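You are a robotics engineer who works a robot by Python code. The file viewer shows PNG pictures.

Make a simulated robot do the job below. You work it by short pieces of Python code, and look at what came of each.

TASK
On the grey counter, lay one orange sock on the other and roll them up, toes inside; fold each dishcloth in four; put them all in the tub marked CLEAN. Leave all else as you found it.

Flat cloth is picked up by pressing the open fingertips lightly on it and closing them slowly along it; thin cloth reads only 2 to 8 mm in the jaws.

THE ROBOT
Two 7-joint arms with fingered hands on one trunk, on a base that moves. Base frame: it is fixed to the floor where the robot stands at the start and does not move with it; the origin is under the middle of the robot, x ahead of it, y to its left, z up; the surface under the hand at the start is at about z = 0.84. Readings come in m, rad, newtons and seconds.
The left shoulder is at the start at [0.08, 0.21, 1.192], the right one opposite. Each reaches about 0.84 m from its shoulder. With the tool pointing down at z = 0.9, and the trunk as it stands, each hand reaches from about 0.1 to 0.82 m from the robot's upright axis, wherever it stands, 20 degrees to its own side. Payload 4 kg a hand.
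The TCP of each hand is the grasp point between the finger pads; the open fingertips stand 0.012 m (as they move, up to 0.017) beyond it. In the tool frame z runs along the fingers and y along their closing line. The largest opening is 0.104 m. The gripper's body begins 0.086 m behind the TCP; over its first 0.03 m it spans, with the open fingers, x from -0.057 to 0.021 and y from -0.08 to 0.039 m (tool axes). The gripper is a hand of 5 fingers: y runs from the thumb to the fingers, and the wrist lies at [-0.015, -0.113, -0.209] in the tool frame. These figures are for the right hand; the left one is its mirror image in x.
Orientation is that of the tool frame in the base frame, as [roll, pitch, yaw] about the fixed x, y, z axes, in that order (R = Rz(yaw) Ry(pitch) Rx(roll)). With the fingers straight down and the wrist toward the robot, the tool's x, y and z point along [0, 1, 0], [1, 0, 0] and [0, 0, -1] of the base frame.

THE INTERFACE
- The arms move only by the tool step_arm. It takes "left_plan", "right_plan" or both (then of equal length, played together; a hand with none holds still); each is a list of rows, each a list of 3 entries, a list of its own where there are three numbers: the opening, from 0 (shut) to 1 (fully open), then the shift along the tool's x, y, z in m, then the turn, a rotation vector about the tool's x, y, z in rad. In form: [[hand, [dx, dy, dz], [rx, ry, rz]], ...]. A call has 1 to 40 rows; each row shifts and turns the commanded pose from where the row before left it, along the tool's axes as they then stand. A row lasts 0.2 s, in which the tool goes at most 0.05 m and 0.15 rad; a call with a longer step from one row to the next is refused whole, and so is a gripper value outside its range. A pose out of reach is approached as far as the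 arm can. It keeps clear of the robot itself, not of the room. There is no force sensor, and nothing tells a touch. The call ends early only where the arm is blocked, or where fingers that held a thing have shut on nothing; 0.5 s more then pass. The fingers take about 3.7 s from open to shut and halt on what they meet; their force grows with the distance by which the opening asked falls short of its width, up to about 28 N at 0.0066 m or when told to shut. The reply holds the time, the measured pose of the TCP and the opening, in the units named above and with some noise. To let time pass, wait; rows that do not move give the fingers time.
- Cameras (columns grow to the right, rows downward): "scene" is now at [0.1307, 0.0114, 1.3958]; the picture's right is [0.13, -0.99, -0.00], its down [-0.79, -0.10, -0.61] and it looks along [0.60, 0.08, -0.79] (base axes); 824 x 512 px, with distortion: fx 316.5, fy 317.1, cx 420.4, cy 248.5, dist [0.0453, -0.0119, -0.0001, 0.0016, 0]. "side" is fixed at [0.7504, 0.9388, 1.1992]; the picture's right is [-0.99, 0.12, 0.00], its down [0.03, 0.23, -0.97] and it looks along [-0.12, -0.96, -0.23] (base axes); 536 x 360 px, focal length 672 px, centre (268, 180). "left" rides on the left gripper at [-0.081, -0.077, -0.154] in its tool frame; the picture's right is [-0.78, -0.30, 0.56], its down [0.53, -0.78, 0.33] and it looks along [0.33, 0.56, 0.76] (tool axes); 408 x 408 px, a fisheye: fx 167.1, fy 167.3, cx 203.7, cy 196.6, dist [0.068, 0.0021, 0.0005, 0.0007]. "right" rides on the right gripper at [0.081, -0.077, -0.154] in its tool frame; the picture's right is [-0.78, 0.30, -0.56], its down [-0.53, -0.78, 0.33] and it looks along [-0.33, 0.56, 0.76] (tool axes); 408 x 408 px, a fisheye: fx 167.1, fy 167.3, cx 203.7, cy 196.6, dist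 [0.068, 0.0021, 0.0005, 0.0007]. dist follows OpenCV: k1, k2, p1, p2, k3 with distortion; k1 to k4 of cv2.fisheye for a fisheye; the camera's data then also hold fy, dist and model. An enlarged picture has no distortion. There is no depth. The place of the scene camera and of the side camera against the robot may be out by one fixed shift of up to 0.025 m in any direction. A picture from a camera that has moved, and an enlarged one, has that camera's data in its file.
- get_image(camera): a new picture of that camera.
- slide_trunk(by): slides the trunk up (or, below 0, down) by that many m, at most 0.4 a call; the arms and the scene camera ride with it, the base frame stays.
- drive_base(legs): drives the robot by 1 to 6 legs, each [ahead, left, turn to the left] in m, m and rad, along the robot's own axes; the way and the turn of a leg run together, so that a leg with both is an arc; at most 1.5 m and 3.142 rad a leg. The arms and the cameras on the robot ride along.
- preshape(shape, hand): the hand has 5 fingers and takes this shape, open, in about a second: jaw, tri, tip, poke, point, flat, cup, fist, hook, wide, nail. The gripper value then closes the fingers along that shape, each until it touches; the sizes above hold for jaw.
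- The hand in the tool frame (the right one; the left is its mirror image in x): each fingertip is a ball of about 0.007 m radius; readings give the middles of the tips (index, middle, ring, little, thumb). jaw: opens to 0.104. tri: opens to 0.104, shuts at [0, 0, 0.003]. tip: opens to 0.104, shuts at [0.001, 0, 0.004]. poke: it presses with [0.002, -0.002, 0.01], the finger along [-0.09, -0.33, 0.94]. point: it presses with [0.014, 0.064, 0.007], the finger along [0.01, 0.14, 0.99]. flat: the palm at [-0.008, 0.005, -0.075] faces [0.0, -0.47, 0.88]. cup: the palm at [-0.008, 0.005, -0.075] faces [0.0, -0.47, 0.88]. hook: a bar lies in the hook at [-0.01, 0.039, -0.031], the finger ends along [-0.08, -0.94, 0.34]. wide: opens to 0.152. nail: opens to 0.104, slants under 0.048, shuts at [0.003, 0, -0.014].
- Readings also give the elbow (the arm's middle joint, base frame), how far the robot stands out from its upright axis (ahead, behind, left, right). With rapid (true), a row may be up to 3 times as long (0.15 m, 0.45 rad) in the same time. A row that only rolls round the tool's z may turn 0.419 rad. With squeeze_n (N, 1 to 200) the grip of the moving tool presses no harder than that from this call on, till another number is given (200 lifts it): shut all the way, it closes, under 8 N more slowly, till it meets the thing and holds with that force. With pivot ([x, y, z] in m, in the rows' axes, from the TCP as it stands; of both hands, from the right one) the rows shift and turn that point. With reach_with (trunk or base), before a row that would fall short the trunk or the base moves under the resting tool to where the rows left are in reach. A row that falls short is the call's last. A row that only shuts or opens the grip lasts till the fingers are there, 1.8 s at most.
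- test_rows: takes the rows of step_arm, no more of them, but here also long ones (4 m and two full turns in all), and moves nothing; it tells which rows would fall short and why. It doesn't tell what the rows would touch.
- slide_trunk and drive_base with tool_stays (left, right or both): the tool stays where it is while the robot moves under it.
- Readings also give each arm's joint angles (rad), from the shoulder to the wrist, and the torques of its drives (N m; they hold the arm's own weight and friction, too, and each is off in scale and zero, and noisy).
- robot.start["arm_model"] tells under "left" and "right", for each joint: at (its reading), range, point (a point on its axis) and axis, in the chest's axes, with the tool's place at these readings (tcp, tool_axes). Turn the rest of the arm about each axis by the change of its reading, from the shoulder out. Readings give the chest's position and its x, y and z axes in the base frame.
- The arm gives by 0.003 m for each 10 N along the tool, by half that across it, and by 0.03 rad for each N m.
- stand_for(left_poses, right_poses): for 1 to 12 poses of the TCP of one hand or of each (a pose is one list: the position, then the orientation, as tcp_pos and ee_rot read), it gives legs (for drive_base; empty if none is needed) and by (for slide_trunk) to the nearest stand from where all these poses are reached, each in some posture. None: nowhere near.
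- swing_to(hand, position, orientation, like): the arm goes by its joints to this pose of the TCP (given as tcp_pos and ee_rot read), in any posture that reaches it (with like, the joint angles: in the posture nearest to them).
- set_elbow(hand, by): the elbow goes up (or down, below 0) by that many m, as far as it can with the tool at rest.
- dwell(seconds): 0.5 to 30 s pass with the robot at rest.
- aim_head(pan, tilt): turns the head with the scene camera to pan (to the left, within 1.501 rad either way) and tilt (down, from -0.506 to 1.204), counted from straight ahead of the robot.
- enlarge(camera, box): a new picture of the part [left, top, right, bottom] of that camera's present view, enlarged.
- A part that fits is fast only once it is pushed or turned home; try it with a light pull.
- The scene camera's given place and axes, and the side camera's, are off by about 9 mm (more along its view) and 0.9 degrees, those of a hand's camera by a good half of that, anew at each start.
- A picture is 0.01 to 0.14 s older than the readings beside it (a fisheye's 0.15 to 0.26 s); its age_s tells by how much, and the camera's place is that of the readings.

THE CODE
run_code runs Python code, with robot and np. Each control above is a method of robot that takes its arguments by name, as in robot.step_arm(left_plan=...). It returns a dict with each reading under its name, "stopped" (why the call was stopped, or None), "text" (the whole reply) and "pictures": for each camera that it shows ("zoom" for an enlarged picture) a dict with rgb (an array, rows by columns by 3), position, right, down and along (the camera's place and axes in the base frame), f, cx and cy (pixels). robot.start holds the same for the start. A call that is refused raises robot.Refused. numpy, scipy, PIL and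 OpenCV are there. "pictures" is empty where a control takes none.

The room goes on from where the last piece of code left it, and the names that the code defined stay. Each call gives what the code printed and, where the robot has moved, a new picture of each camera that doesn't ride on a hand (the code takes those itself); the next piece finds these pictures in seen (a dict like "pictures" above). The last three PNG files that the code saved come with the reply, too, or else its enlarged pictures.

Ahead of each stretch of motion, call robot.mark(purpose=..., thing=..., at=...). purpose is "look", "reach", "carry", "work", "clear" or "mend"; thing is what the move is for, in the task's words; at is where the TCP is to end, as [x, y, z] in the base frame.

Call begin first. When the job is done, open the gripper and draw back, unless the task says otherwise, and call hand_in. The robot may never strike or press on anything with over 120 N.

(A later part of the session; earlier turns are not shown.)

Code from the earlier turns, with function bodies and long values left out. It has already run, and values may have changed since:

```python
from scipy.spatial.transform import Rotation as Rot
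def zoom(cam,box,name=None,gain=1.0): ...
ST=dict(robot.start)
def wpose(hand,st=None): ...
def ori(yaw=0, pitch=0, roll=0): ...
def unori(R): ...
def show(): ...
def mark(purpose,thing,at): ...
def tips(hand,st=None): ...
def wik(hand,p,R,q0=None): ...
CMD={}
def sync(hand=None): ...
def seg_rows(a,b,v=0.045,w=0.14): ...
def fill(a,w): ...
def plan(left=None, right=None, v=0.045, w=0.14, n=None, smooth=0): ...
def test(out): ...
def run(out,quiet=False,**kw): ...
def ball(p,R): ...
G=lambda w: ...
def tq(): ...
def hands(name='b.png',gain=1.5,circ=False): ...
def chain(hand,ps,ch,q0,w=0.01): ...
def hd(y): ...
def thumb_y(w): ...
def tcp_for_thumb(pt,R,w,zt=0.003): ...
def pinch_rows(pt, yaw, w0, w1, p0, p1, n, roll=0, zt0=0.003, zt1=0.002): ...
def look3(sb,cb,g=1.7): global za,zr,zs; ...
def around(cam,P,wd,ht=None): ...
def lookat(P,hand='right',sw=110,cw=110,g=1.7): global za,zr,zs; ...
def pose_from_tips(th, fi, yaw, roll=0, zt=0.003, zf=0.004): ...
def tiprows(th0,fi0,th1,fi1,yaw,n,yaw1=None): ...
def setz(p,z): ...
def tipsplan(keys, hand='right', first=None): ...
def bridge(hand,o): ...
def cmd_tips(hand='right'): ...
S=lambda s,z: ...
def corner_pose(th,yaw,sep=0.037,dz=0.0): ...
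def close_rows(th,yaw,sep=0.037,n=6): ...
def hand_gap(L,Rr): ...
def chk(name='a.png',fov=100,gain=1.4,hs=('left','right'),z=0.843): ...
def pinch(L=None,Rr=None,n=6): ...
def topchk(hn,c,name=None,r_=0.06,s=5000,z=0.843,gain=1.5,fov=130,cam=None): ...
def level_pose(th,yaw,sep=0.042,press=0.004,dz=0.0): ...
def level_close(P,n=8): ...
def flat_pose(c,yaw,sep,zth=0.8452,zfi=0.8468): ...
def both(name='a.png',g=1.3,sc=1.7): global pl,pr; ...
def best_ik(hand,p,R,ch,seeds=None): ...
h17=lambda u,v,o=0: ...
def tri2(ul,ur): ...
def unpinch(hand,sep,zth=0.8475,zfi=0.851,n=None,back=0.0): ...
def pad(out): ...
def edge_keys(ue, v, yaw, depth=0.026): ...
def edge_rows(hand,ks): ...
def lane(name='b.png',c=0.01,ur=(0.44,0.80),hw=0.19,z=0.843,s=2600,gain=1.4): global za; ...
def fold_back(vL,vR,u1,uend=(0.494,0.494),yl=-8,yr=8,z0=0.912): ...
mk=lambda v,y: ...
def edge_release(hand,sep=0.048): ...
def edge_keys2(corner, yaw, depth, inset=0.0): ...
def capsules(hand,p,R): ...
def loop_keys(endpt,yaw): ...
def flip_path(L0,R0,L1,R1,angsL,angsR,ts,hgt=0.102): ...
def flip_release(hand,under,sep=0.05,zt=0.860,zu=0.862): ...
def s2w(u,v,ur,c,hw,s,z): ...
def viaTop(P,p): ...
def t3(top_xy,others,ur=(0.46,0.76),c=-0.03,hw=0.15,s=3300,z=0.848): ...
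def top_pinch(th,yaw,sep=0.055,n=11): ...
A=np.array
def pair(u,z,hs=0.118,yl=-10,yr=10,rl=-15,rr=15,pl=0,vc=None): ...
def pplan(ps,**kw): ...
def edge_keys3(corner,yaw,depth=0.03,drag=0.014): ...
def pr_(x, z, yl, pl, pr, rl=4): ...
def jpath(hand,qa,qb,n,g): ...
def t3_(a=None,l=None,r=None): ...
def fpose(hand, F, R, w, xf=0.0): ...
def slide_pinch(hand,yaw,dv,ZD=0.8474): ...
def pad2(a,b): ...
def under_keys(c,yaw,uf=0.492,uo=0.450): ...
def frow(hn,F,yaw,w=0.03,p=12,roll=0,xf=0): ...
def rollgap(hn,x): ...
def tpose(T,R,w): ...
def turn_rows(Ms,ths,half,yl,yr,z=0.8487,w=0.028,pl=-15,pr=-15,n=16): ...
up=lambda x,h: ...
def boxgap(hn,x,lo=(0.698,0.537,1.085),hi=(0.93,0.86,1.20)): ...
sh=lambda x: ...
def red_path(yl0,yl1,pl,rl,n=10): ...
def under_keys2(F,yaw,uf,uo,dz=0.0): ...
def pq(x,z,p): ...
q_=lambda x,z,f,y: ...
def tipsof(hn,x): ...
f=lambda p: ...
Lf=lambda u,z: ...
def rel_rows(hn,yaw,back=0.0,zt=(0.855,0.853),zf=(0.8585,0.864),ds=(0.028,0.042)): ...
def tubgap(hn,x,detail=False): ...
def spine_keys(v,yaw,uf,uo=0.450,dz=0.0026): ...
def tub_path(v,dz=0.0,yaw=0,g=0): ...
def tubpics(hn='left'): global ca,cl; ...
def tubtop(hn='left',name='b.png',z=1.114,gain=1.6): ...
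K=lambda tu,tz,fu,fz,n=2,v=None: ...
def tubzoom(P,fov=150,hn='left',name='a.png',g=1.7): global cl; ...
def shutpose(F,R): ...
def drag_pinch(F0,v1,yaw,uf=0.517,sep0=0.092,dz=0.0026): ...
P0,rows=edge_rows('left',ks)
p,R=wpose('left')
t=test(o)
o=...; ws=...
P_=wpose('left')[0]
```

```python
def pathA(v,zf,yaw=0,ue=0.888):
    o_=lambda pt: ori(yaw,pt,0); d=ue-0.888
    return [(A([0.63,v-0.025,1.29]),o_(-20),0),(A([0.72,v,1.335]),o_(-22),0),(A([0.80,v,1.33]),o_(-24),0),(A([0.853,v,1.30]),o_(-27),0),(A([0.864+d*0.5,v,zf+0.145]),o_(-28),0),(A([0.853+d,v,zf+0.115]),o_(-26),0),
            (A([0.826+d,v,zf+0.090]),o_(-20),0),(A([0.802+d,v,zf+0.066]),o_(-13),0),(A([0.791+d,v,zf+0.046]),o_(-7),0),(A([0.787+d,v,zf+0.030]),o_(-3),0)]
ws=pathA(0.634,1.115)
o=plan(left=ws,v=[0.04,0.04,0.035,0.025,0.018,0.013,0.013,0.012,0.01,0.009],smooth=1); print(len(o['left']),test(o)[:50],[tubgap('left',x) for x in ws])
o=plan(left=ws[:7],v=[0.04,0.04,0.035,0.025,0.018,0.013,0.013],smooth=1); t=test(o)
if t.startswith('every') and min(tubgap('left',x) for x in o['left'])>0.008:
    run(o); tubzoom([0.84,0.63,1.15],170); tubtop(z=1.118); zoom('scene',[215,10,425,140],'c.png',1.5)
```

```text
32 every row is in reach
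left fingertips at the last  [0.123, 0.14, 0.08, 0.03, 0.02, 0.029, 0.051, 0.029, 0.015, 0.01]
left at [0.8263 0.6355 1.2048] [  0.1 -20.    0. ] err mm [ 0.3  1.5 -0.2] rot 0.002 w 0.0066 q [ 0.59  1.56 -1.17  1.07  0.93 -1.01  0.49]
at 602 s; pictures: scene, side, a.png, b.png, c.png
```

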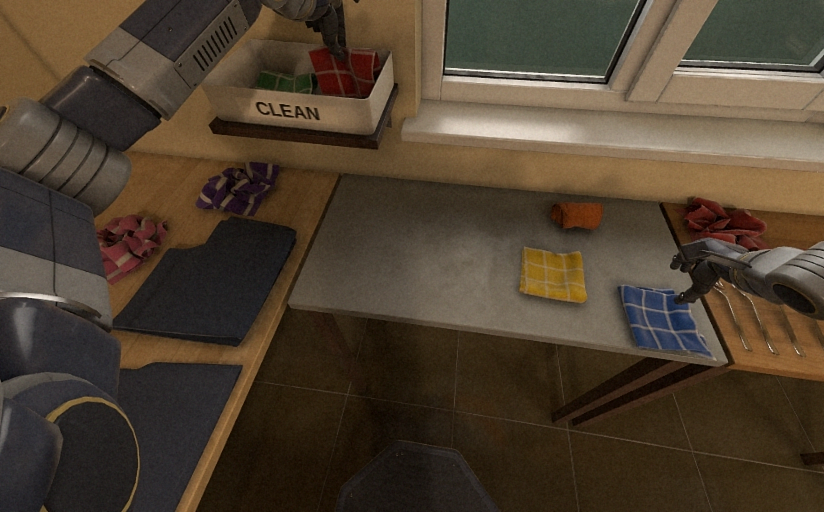

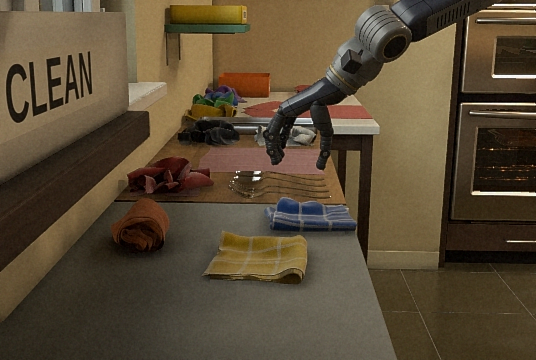

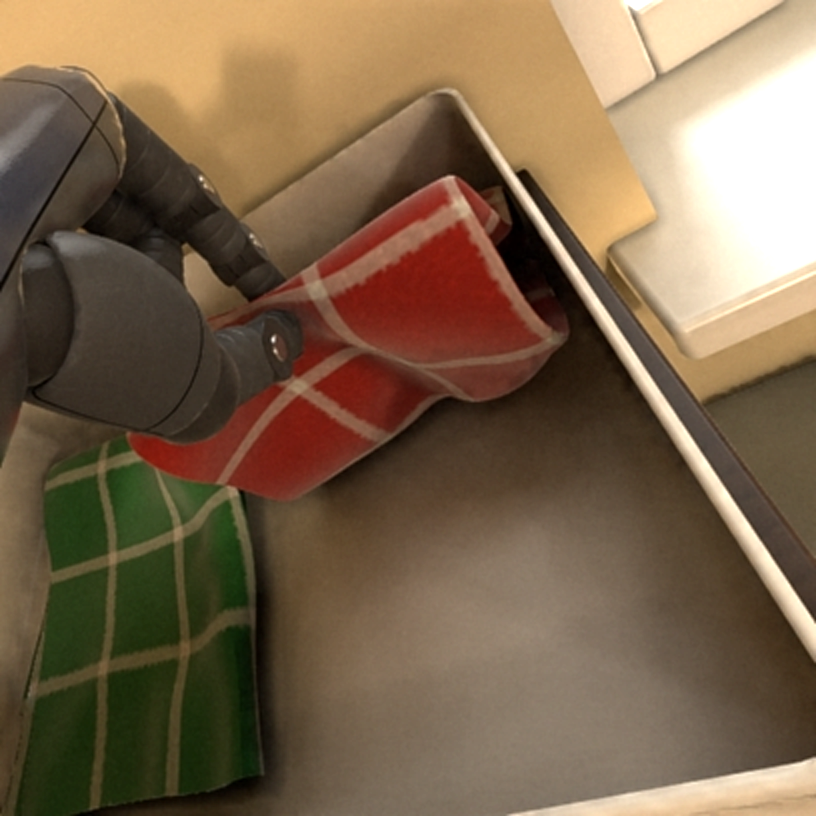

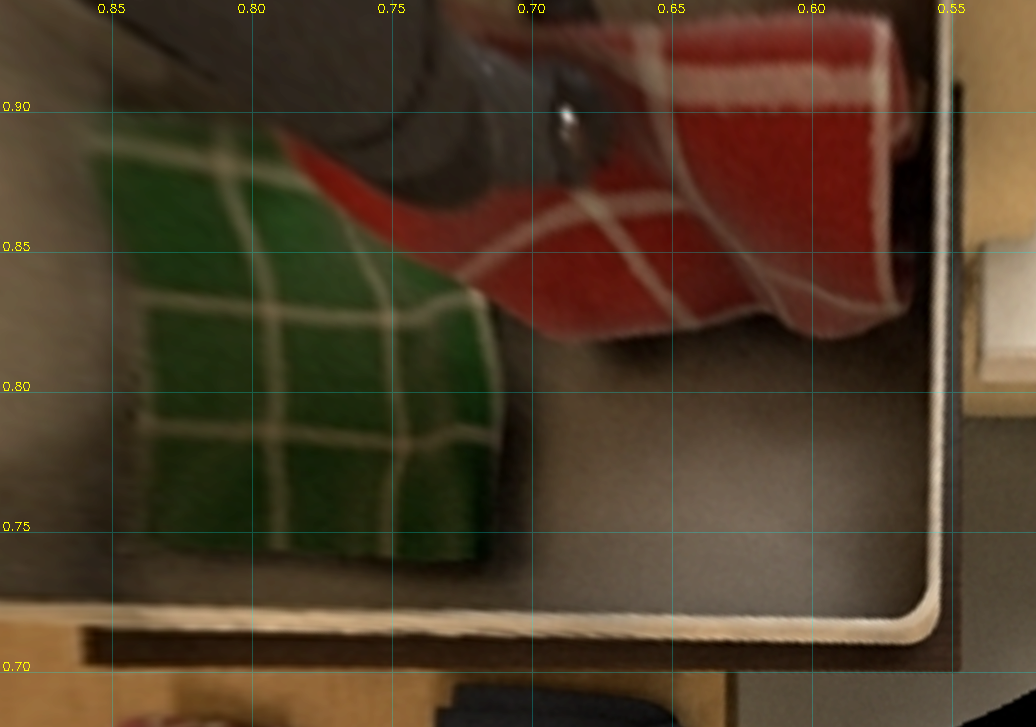

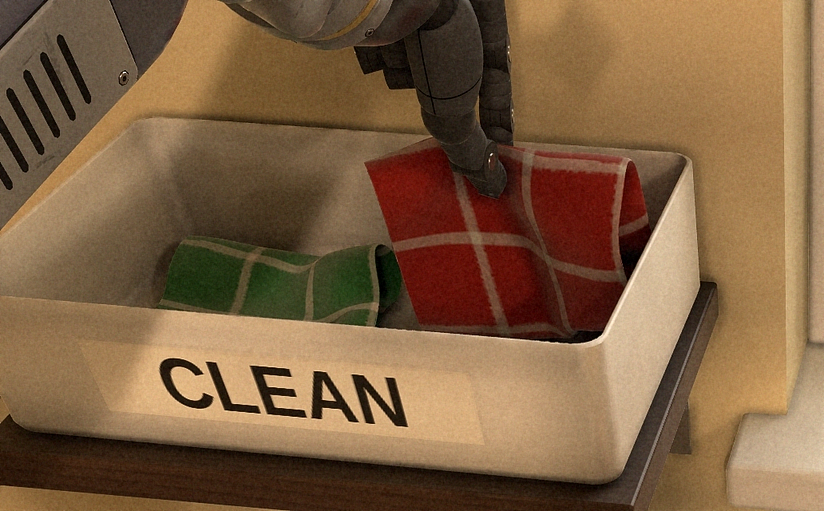

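```python
w2=[(x[0]+[0,0.002,0],x[1],0) for x in ws[7:]]
o=plan(left=w2,v=[0.012,0.01,0.009],smooth=1); run(o)
tubzoom([0.82,0.63,1.13],190); tubtop(z=1.12);
```

```text
left at [0.7879 0.637  1.1453] [ 0.1 -3.1  0.1] err mm [0.9 1.  0.3] rot 0.004 w 0.0066 q [ 0.56  1.54 -1.17  0.99  1.05 -1.23  0.39]
at 604 s; pictures: scene, side, a.png, b.png
```

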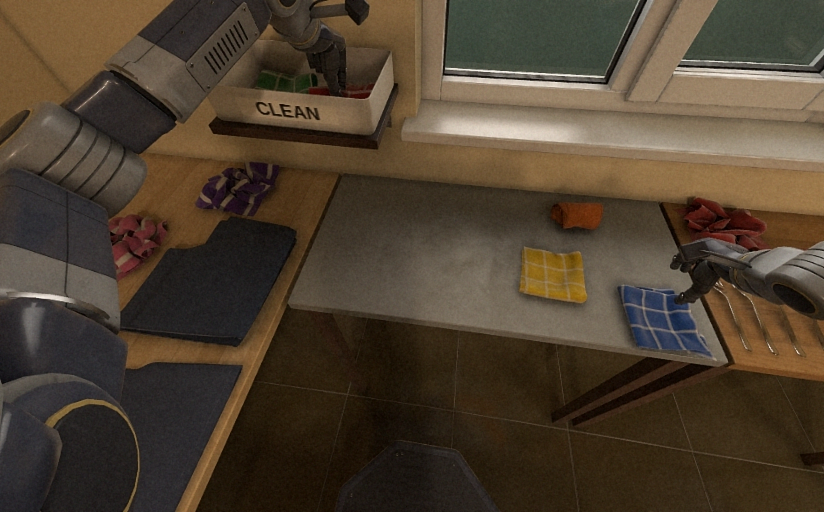

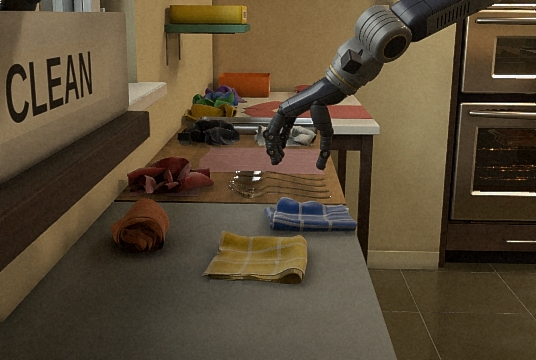

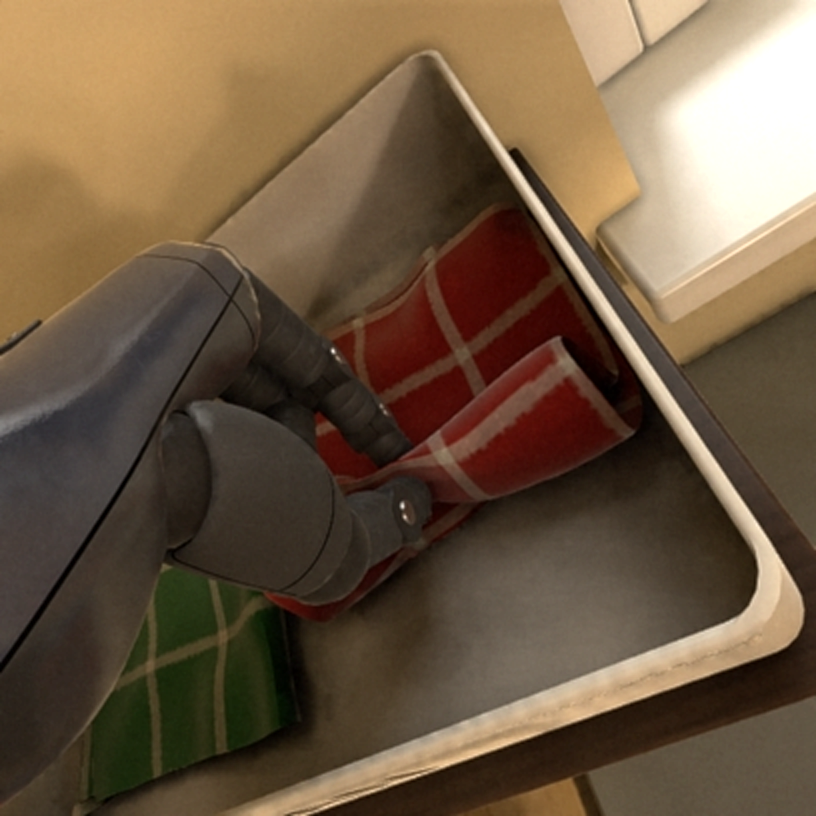

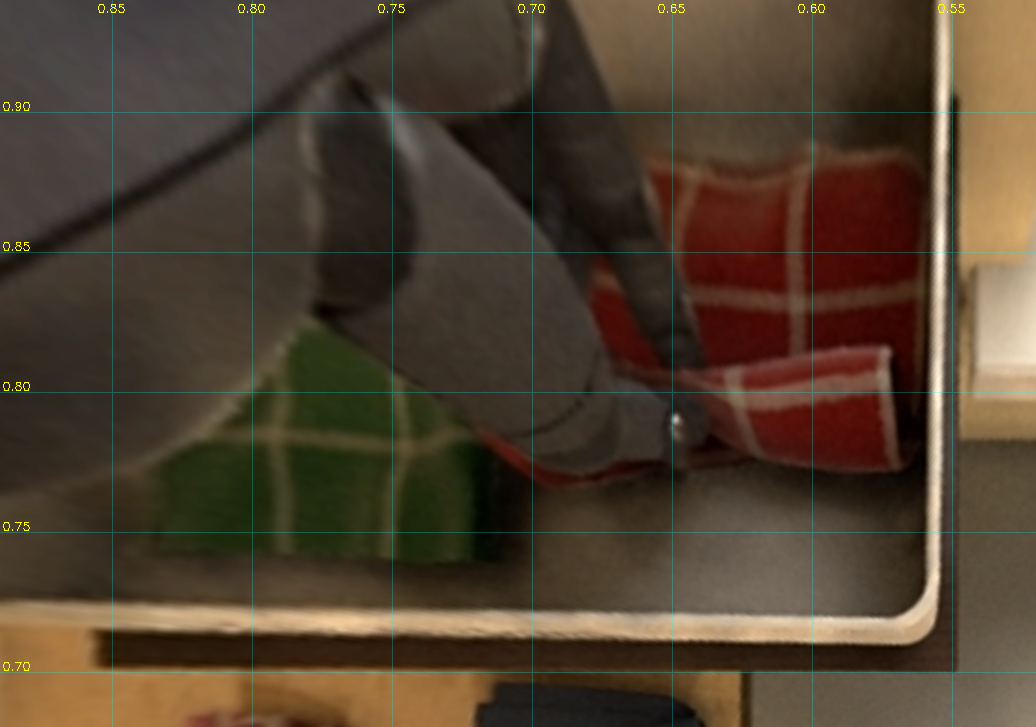

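```python
T,F=cmd_tips('left'); vv=T[1]; print(T,F)
P1=(CMD['left'][0]+[-0.011,0,-0.002],ori(0,0,0),0)
def release_A(P1,vv):
    p=P1[0]; T1=p+P1[1]@A([0,-0.009,0.003]); F1=p+P1[1]@A([0,0.008,0.004]); u,z=p[0],p[2]
    ks=[(T1,F1,0,0),(A([u-0.019,vv,z+0.003]),A([u+0.009,vv,z-0.003]),0,3),(A([u-0.024,vv,z+0.016]),A([u+0.002,vv,z+0.008]),0,2),(A([u-0.027,vv,z+0.040]),A([u+0.001,vv,z+0.034]),0,3)]
    return tipsplan(ks)
rows=release_A(P1,vv)
o=plan(left=[P1]+rows,v=[0.006]+[0.045]*len(rows)); t=test(o); print(t[:50],[unori(x[1])[1].round() for x in o['left']],[tubgap('left',x) for x in o['left']])
```

```text
[0.7782 0.636  1.1415] [0.7952 0.636  1.1414]
every row is in reach
left fingertips at the last  [np.float64(-1.0), np.float64(0.0), np.float64(5.0), np.float64(8.0), np.float64(10.0), np.float64(12.0), np.float64(15.0), np.float64(13.0), np.float64(12.0), np.float64(10.0)] [0.006, 0.001, 0.004, 0.005, 0.005, 0.007, 0.011, 0.015, 0.017, 0.018]
at 604 s; pictures: scene, side
```

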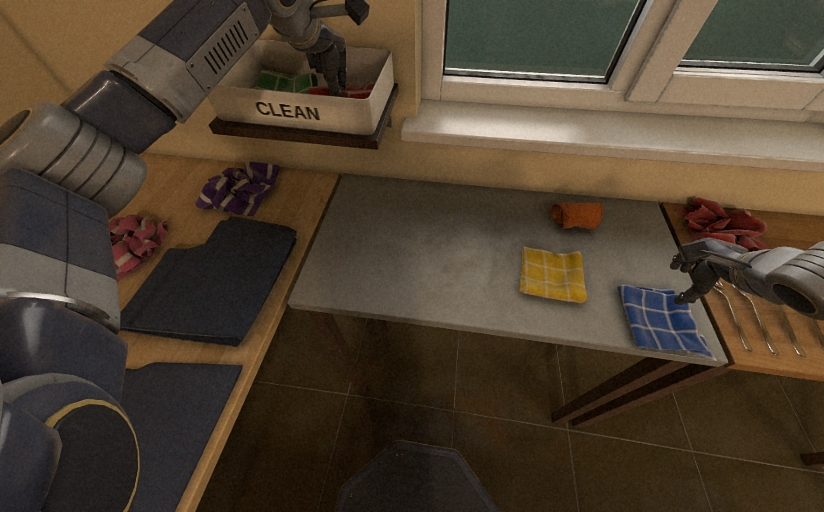

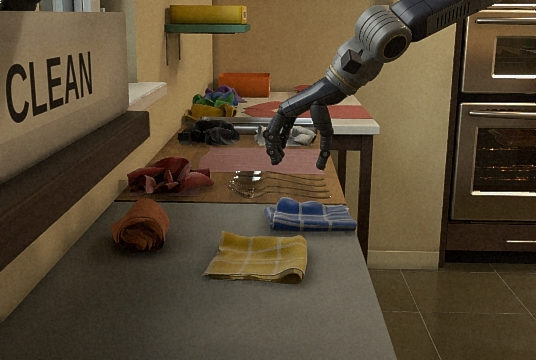

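```python
mark('clear','red dishcloth',rows[-1][0]); run(o)
tubzoom([0.81,0.63,1.13],190); tubtop(z=1.12); zoom('scene',[185,20,415,160],'c.png',1.5);
```

```text
left at [0.7647 0.637  1.1837] [ 0.1 10.2  0.1] err mm [0.6 1.  0.3] rot 0.003 w 0.0106 q [ 0.43  1.68 -1.13  0.72  1.18 -1.49  0.25]
at 606 s; pictures: scene, side, a.png, b.png, c.png
```

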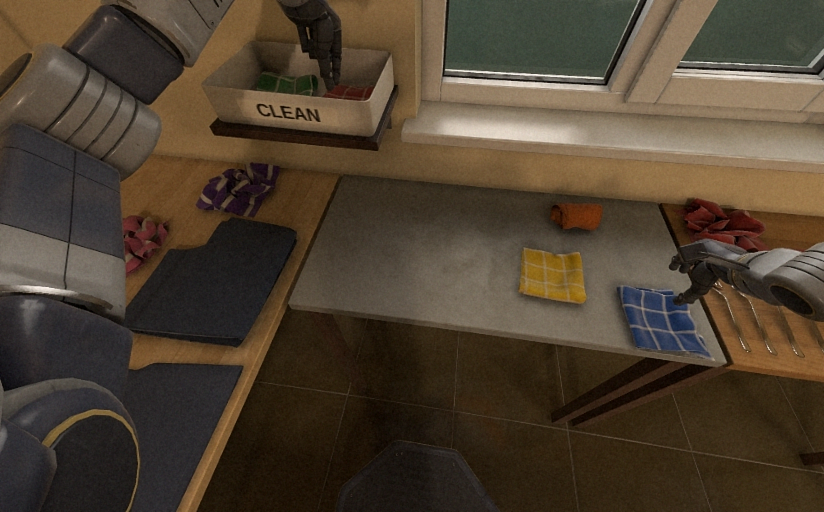

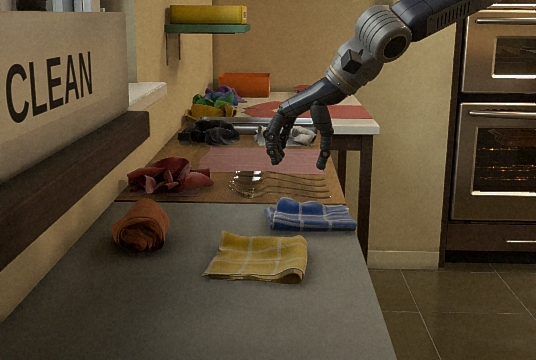

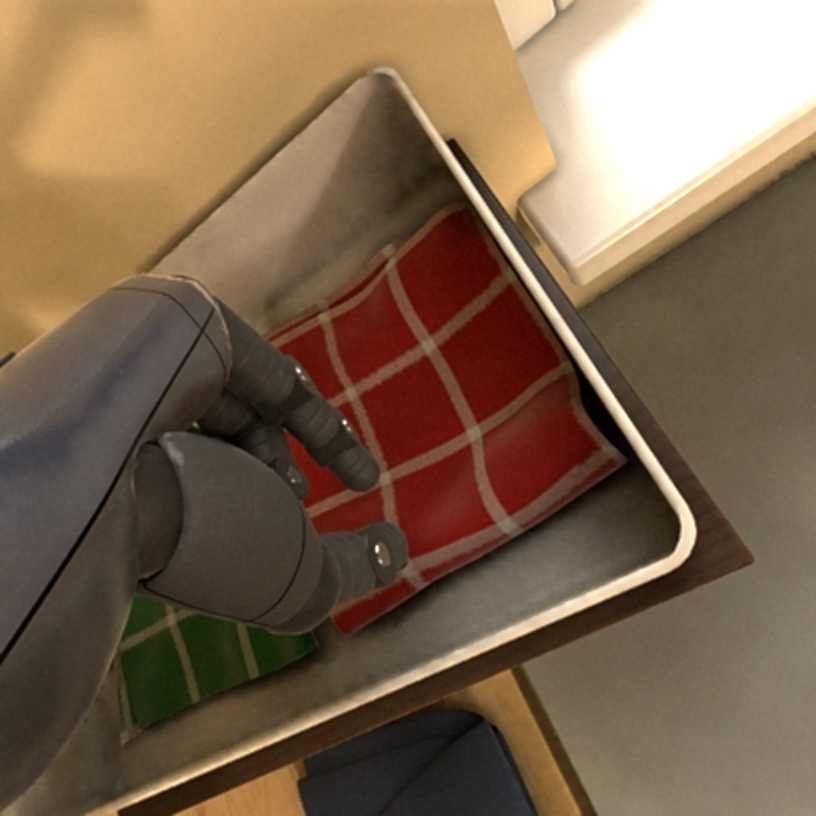

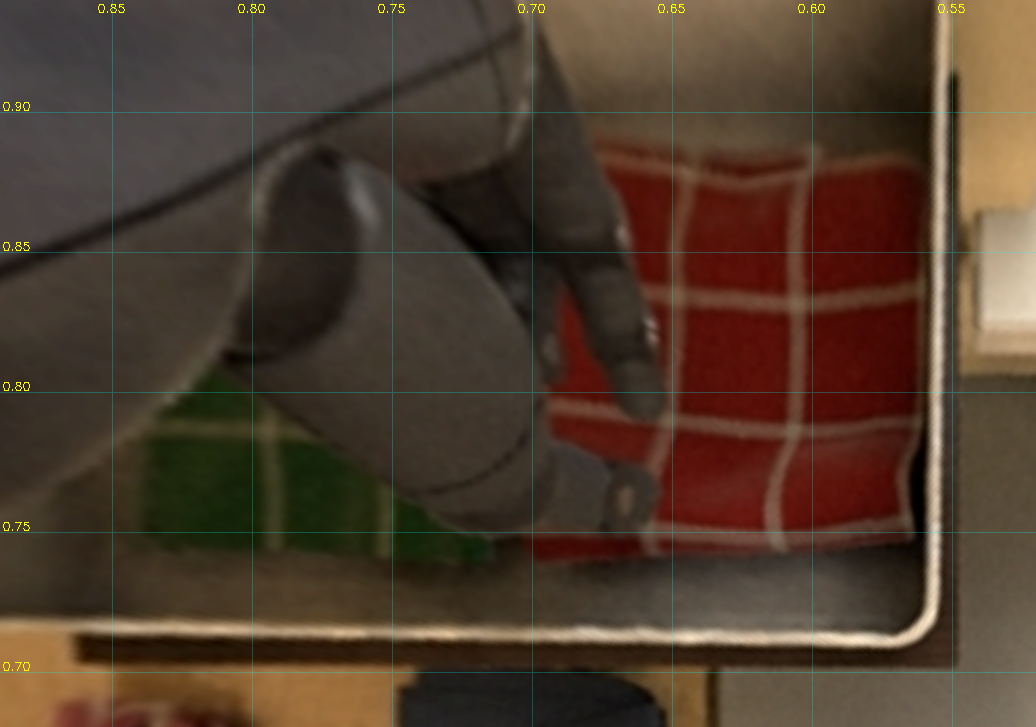

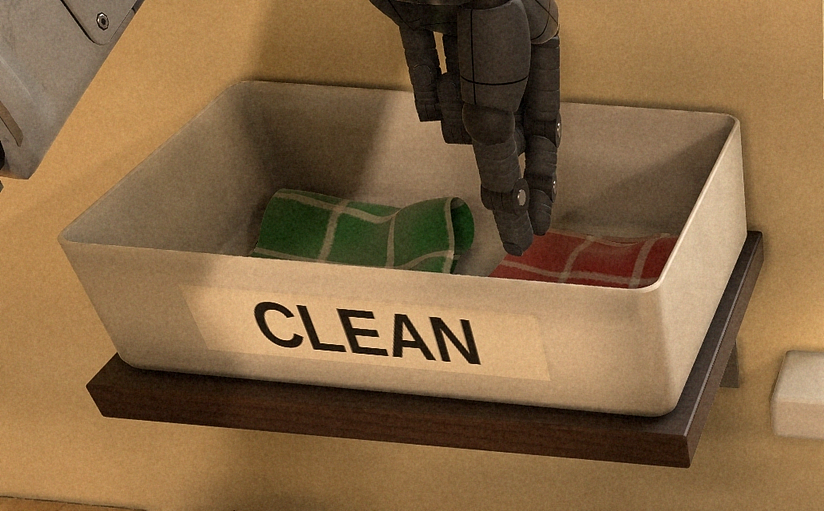

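```python
lane('a.png',c=0.05,ur=(0.44,0.90),hw=0.24,s=2200,z=0.848)
topchk('right',[0.56,-0.05,0],'b.png',r_=0.11,s=4000,z=0.847,fov=220)
ks=drag_pinch((0.590,0.157),0.165,-6); P0,rows=edge_rows('left',ks)
print([float(hand_gap(x,CMD['right'])) for x in [up(P0,0.1),P0]+rows[::3]])
q=A([0.11,1.26,-1.77,1.54,0.65,-1.28,1.5])
for x in [P0]+rows[2::4]: q,e=wik('left',x[0],x[1],q); print(q.round(2),round(e,4))
```

```text
[0.006, 0.029, 0.034, 0.051, 0.075, 0.128, 0.144, 0.149, 0.155, 0.149]
[-0.53  1.23 -1.65  0.83  0.74 -1.19  1.51] 0.0001
[-0.56  1.2  -1.65  0.75  0.73 -1.13  1.51] 0.0
[-0.55  1.18 -1.69  0.91  0.66 -1.22  1.65] 0.0
[-0.63  1.11 -1.85  1.    0.34 -1.37  2.  ] 0.0
[-0.67  1.09 -1.9   0.97  0.27 -1.4   2.08] 0.0
[-0.73  1.06 -1.95  0.94  0.18 -1.49  2.17] 0.0
at 606 s; pictures: a.png, b.png
```

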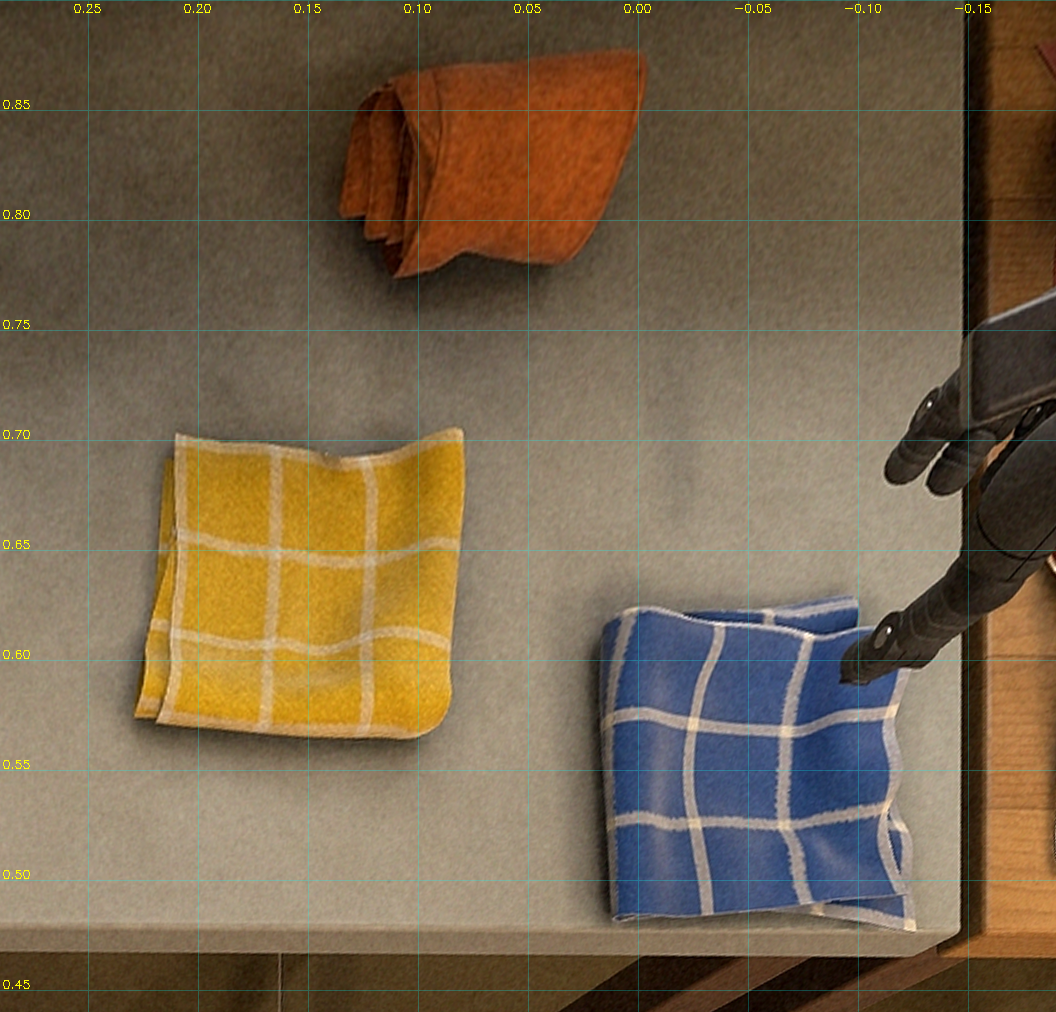

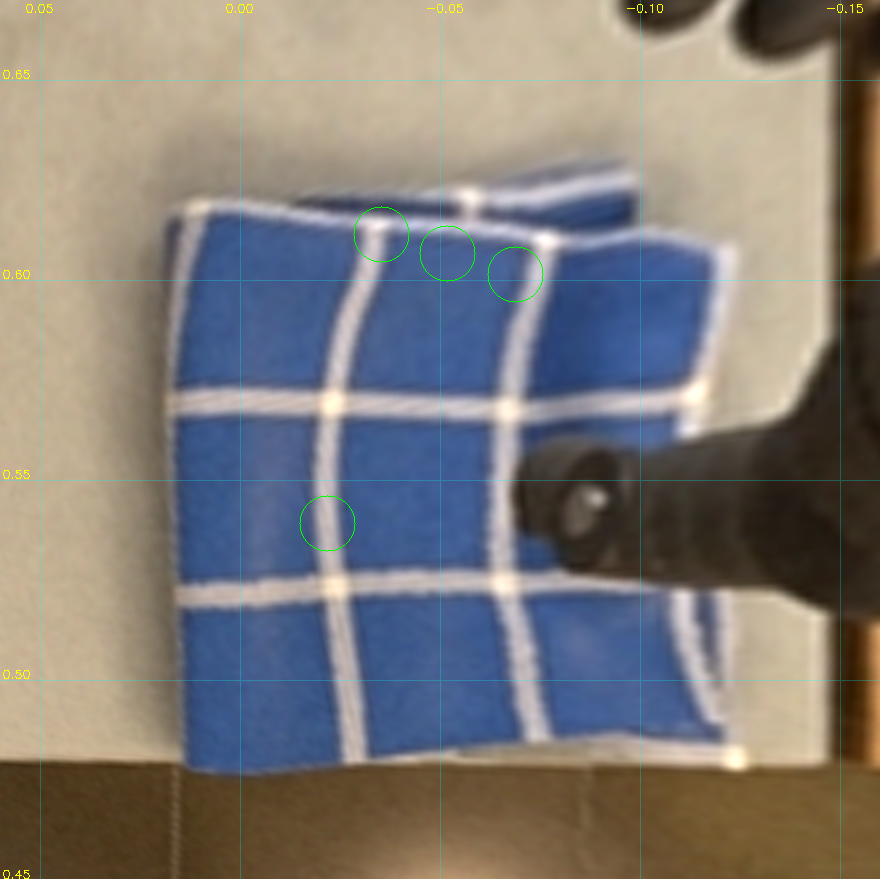

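```python
ks=drag_pinch((0.595,0.154),0.153,-10,sep0=0.086); P0,rows=edge_rows('left',ks)
n0=next(i for i,x in enumerate(rows) if (x[0]+x[1]@A([0,-0.008-x[2]*0.052,0.003]))[2]<0.832)+1
ws=[(A([0.745,0.625,1.235]),ori(-1,5,0),G(0.022)),(A([0.65,0.53,1.20]),ori(-6,2,0),G(0.036)),(A([0.565,0.33,1.0]),ori(-12,2,0),G(0.06)),(A([0.55,0.21,0.915]),ori(-12,3,0),G(0.075)),P0]
oa=plan(left=ws,v=[0.035,0.048,0.048,0.045,0.03],smooth=2)
o={'left':oa['left']+rows[:n0]}; t=test(o)
print(t[:50],len(o['left']),min(tubgap('left',x) for x in o['left']),min(hand_gap(x,CMD['right']) for x in o['left']),max(seg_rows(a,b) for a,b in zip(o['left'][:-1],o['left'][1:])))
if t.startswith('every') and min(hand_gap(x,CMD['right']) for x in o['left'])>0.025:
    mark('reach','yellow dishcloth',rows[-1][0]); run({'left':o['left'][:3]},quiet=True); tubtop(name='c.png',z=1.12)
    run({'left':o['left'][3:]}); print(tips('left')[[0,4]].round(4)); show()
    topchk('left',[0.53,0.155,0],'a.png',r_=0.11,s=4000,z=0.848,fov=200);
```

```text
every row is in reach
left fingertips at the last  30 0.018 0.024 1
at 606 s; pictures: scene, side
```

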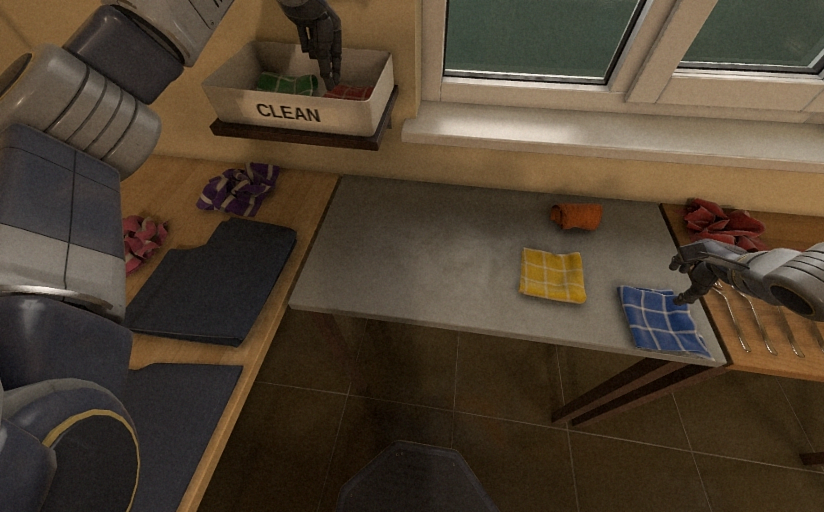

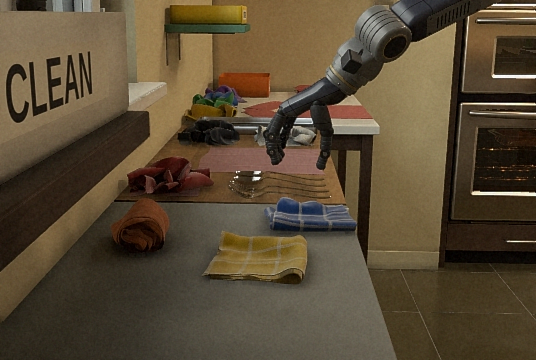

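```python
ws=[(A([0.745,0.625,1.235]),ori(-1,5,0),G(0.022)),(A([0.65,0.53,1.20]),ori(-6,2,0),G(0.036)),(A([0.565,0.34,0.98]),ori(-12,1,0),G(0.06)),(A([0.548,0.225,0.897]),ori(-13,1,-2),G(0.075)),P0]
oa=plan(left=ws,v=[0.035,0.048,0.048,0.045,0.03],smooth=2)
o={'left':oa['left']+rows[:n0]}; t=test(o); gs=[float(hand_gap(x,CMD['right'])) for x in o['left']]
print(t[:50],gs[12:])
if t.startswith('every') and min(gs)>0.022:
    mark('reach','yellow dishcloth',rows[-1][0])
    run(o); print(tips('left')[[0,4]].round(4)); show()
    topchk('left',[0.53,0.155,0],'a.png',r_=0.11,s=4000,z=0.848,fov=200);
```

```text
every row is in reach
left fingertips at the last  [0.122, 0.097, 0.076, 0.06, 0.044, 0.033, 0.027, 0.032, 0.038, 0.043, 0.049, 0.056, 0.064, 0.07, 0.077, 0.094, 0.113, 0.13, 0.139]
left at [0.4835 0.1541 0.8444] [ -9.8 -16.3  -0.1] err mm [ 0.5  0.3 -0. ] rot 0.003 w 0.0563 q [-0.6   1.04 -1.73  1.01  0.2  -1.34  1.9 ]
[[0.517  0.1478 0.8502]
 [0.4504 0.1601 0.8319]]
left [0.4835 0.1541 0.8444] [ -9.8 -16.3  -0.1] w 0.0563 q [-0.6   1.04 -1.73  1.01  0.2  -1.34  1.9 ] elb [0.38 0.47 1.12]
right [ 0.5739 -0.0323  0.9481] [-15.2  -2.9   0.2] w 0.059 q [ 1.39  1.56 -2.    1.68  0.87 -0.63  0.99] elb [ 0.19 -0.11  1.27]
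base [0.078 0.393] -0.006 chest z 1.2715 t 612.9 stopped None
at 613 s; pictures: scene, side, a.png
```

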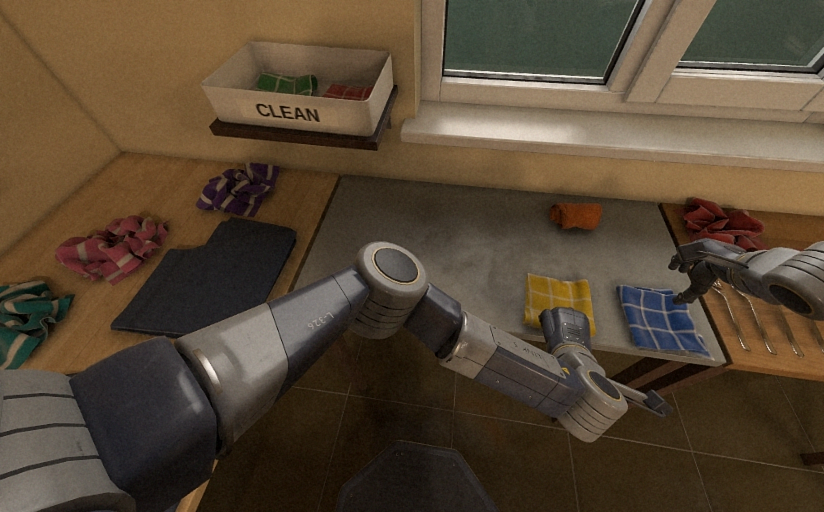

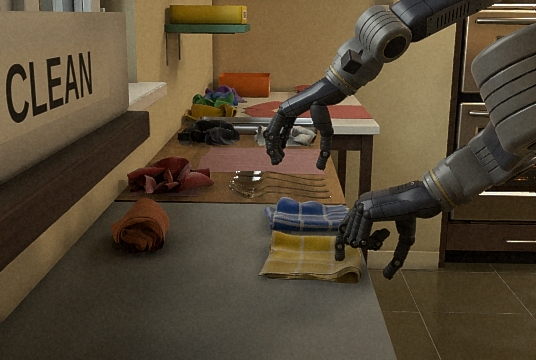

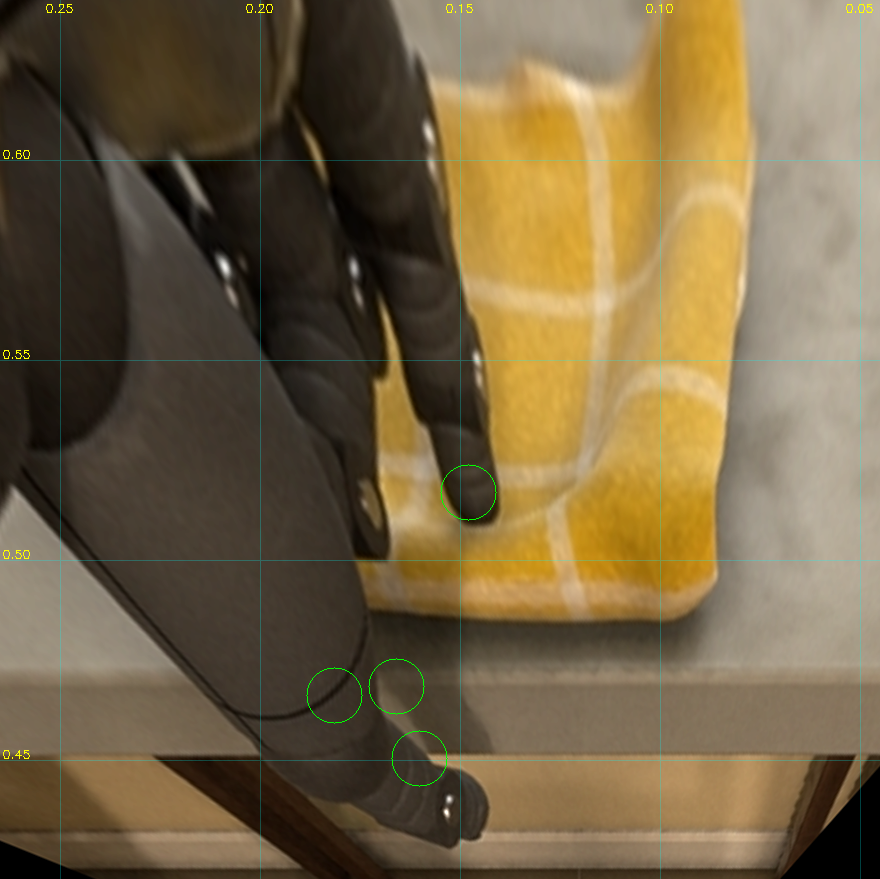

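```python
o=plan(left=rows[n0:]+[(rows[-1][0],rows[-1][1],0)]); run(o); print(np.round(ST['left_fingertips'],4)[[0,4]])
p,R=wpose('left')
if Rot.from_matrix(R.T@CMD['left'][1]).magnitude()>0.02: sync('left')
tubzoom(p,130,name='c.png',g=1.2)
ws=[(A([0.490,0.156,0.89]),ori(-10,-26,0),0),(A([0.52,0.172,0.955]),ori(-10,-23,0),0),(A([0.545,0.23,1.0]),ori(-8,-21,0),0),(A([0.59,0.48,1.13]),ori(-2,-20,0),0)]
o=plan(left=ws,v=[0.013,0.02,0.028,0.04],smooth=1); t=test(o); gs=[float(hand_gap(x,CMD['right'])) for x in o['left']]; print(t[:50],min(gs))
if ST['left_gripper_width']>0.003 and t.startswith('every') and min(gs)>0.025:
    mark('carry','yellow dishcloth',[0.785,0.775,1.155]); run(o); print(np.round(ST['left_fingertips'],4)[[0,4]])
    P_=wpose('left')[0]
    ca=zoom('scene',around('scene',P_-[0,0,0.05],200),'b.png',1.2); tubzoom(P_-[0,0,0.06],150,name='a.png',g=1.2)
```

```text
left at [0.4812 0.1551 0.8508] [ -9.8 -27.7  -0. ] err mm [1.8 0.6 0.7] rot 0.004 w 0.0034 q [-0.66  1.   -1.8   1.    0.02 -1.44  2.03]
[[-0.001   0.0069  0.0038]
 [-0.0011 -0.0094  0.0028]]
every row is in reach
left fingertips at the last  0.067
left at [0.5911 0.4808 1.1302] [ -2.  -19.8   0.1] err mm [1.1 0.8 0.2] rot 0.004 w 0.0019 q [ 0.65  1.52 -1.46  2.07  0.61 -1.48  1.37]
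[[-0.0035  0.0059  0.0043]
 [-0.0003 -0.009   0.0017]]
at 621 s; pictures: scene, side, c.png, b.png, a.png
```

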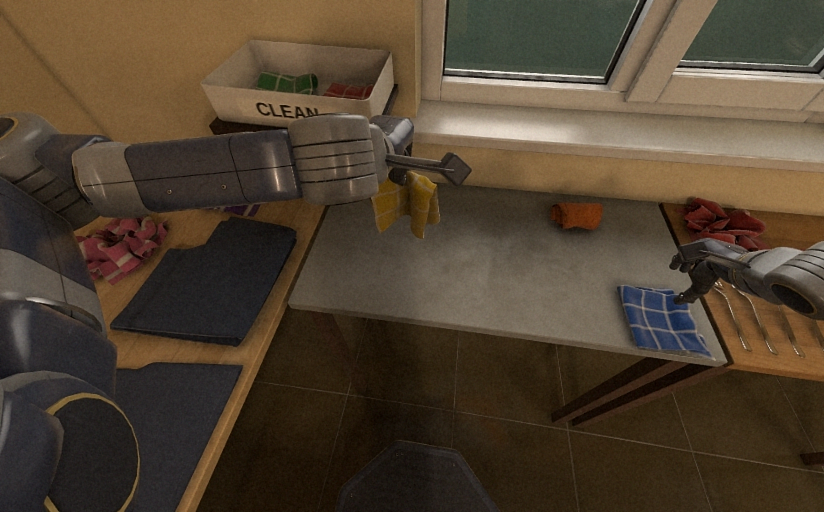

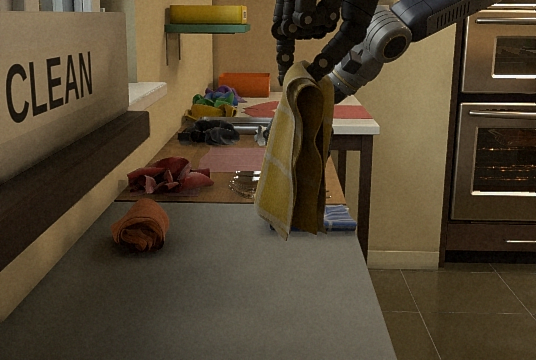

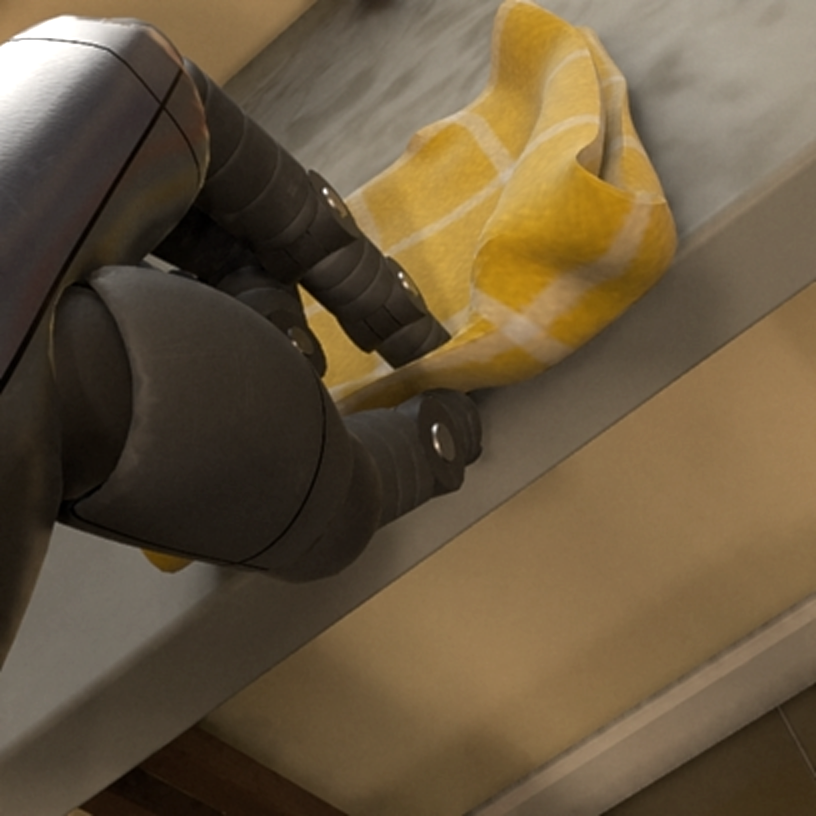

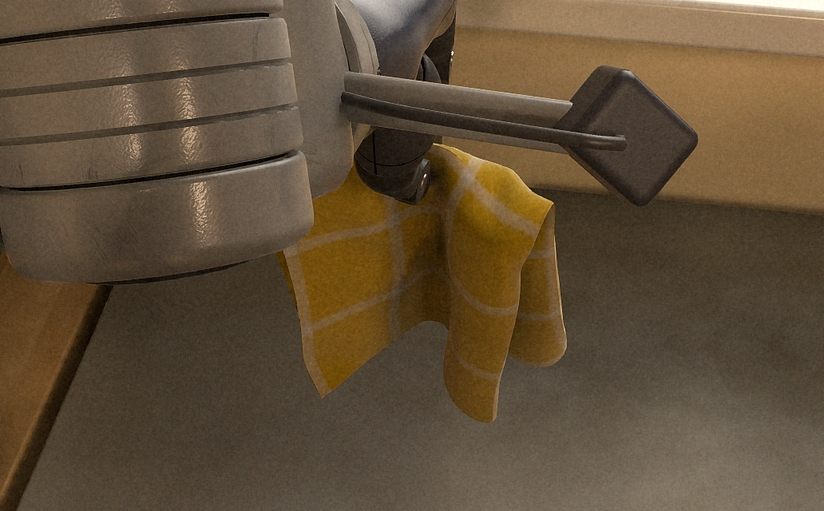

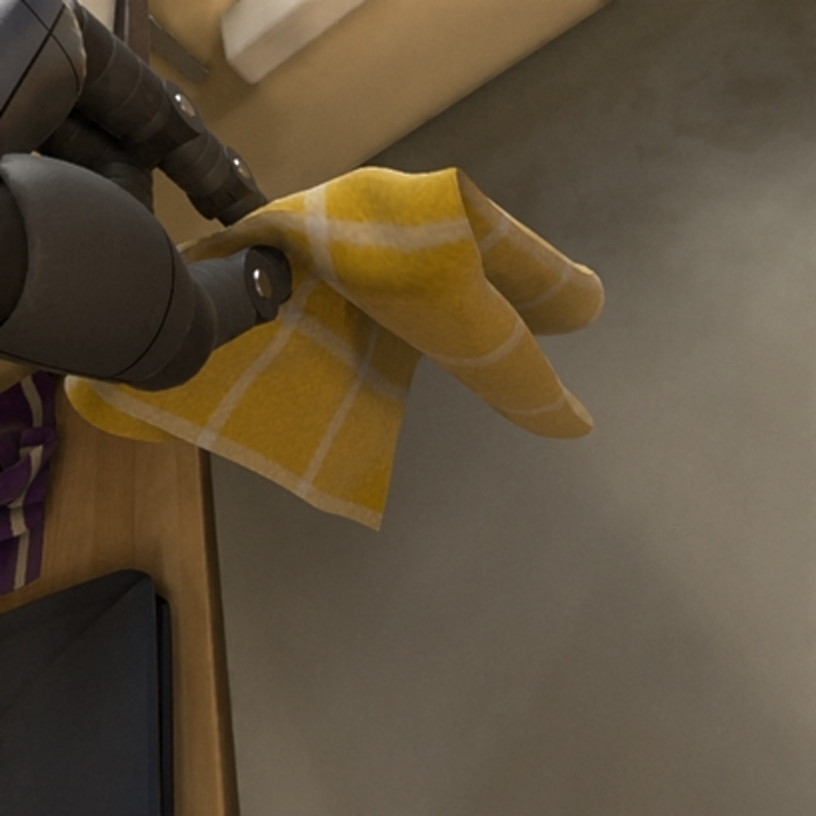

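```python
def pathA2(v,zf,yaw=0):
    o_=lambda pt: ori(yaw,pt,0); d=zf-1.125
    return [(A([0.63,v-0.06,1.29]),o_(-20),0),(A([0.72,v,1.338]),o_(-22),0),(A([0.795,v,1.333]),o_(-26),0),(A([0.835,v,1.295]),o_(-32),0),(A([0.876,v,1.268+d]),o_(-40),0),(A([0.868,v,1.246+d]),o_(-37),0),(A([0.845,v,1.229+d]),o_(-29),0),
            (A([0.820,v,1.209+d]),o_(-20),0),(A([0.798,v,1.187+d]),o_(-12),0),(A([0.784,v,1.169+d]),o_(-6),0),(A([0.773,v,1.154+d]),o_(-1),0)]
ws=pathA2(0.774,1.125); vs=[0.04,0.04,0.035,0.022,0.016,0.012,0.012,0.012,0.011,0.01,0.009]
o=plan(left=ws,v=vs,smooth=1); print(len(o['left']),test(o)[:50],[tubgap('left',x) for x in ws])
o=plan(left=ws[:8],v=vs,smooth=1); t=test(o)
if t.startswith('every') and min(tubgap('left',x) for x in o['left'])>0.008:
    run(o); tubzoom([0.84,0.77,1.15],150,g=1.3); zoom('scene',[185,10,395,140],'c.png',1.3)
```

```text
38 every row is in reach
left fingertips at the last  [0.123, 0.143, 0.087, 0.052, 0.017, 0.023, 0.039, 0.045, 0.03, 0.013, -0.0]
left at [0.8214 0.7753 1.2093] [  0.  -19.8   0.3] err mm [1.4 1.3 0.3] rot 0.006 w 0.0018 q [ 0.77  1.56 -1.1   0.89  1.19 -0.93  0.07]
at 628 s; pictures: scene, side, a.png, c.png
```

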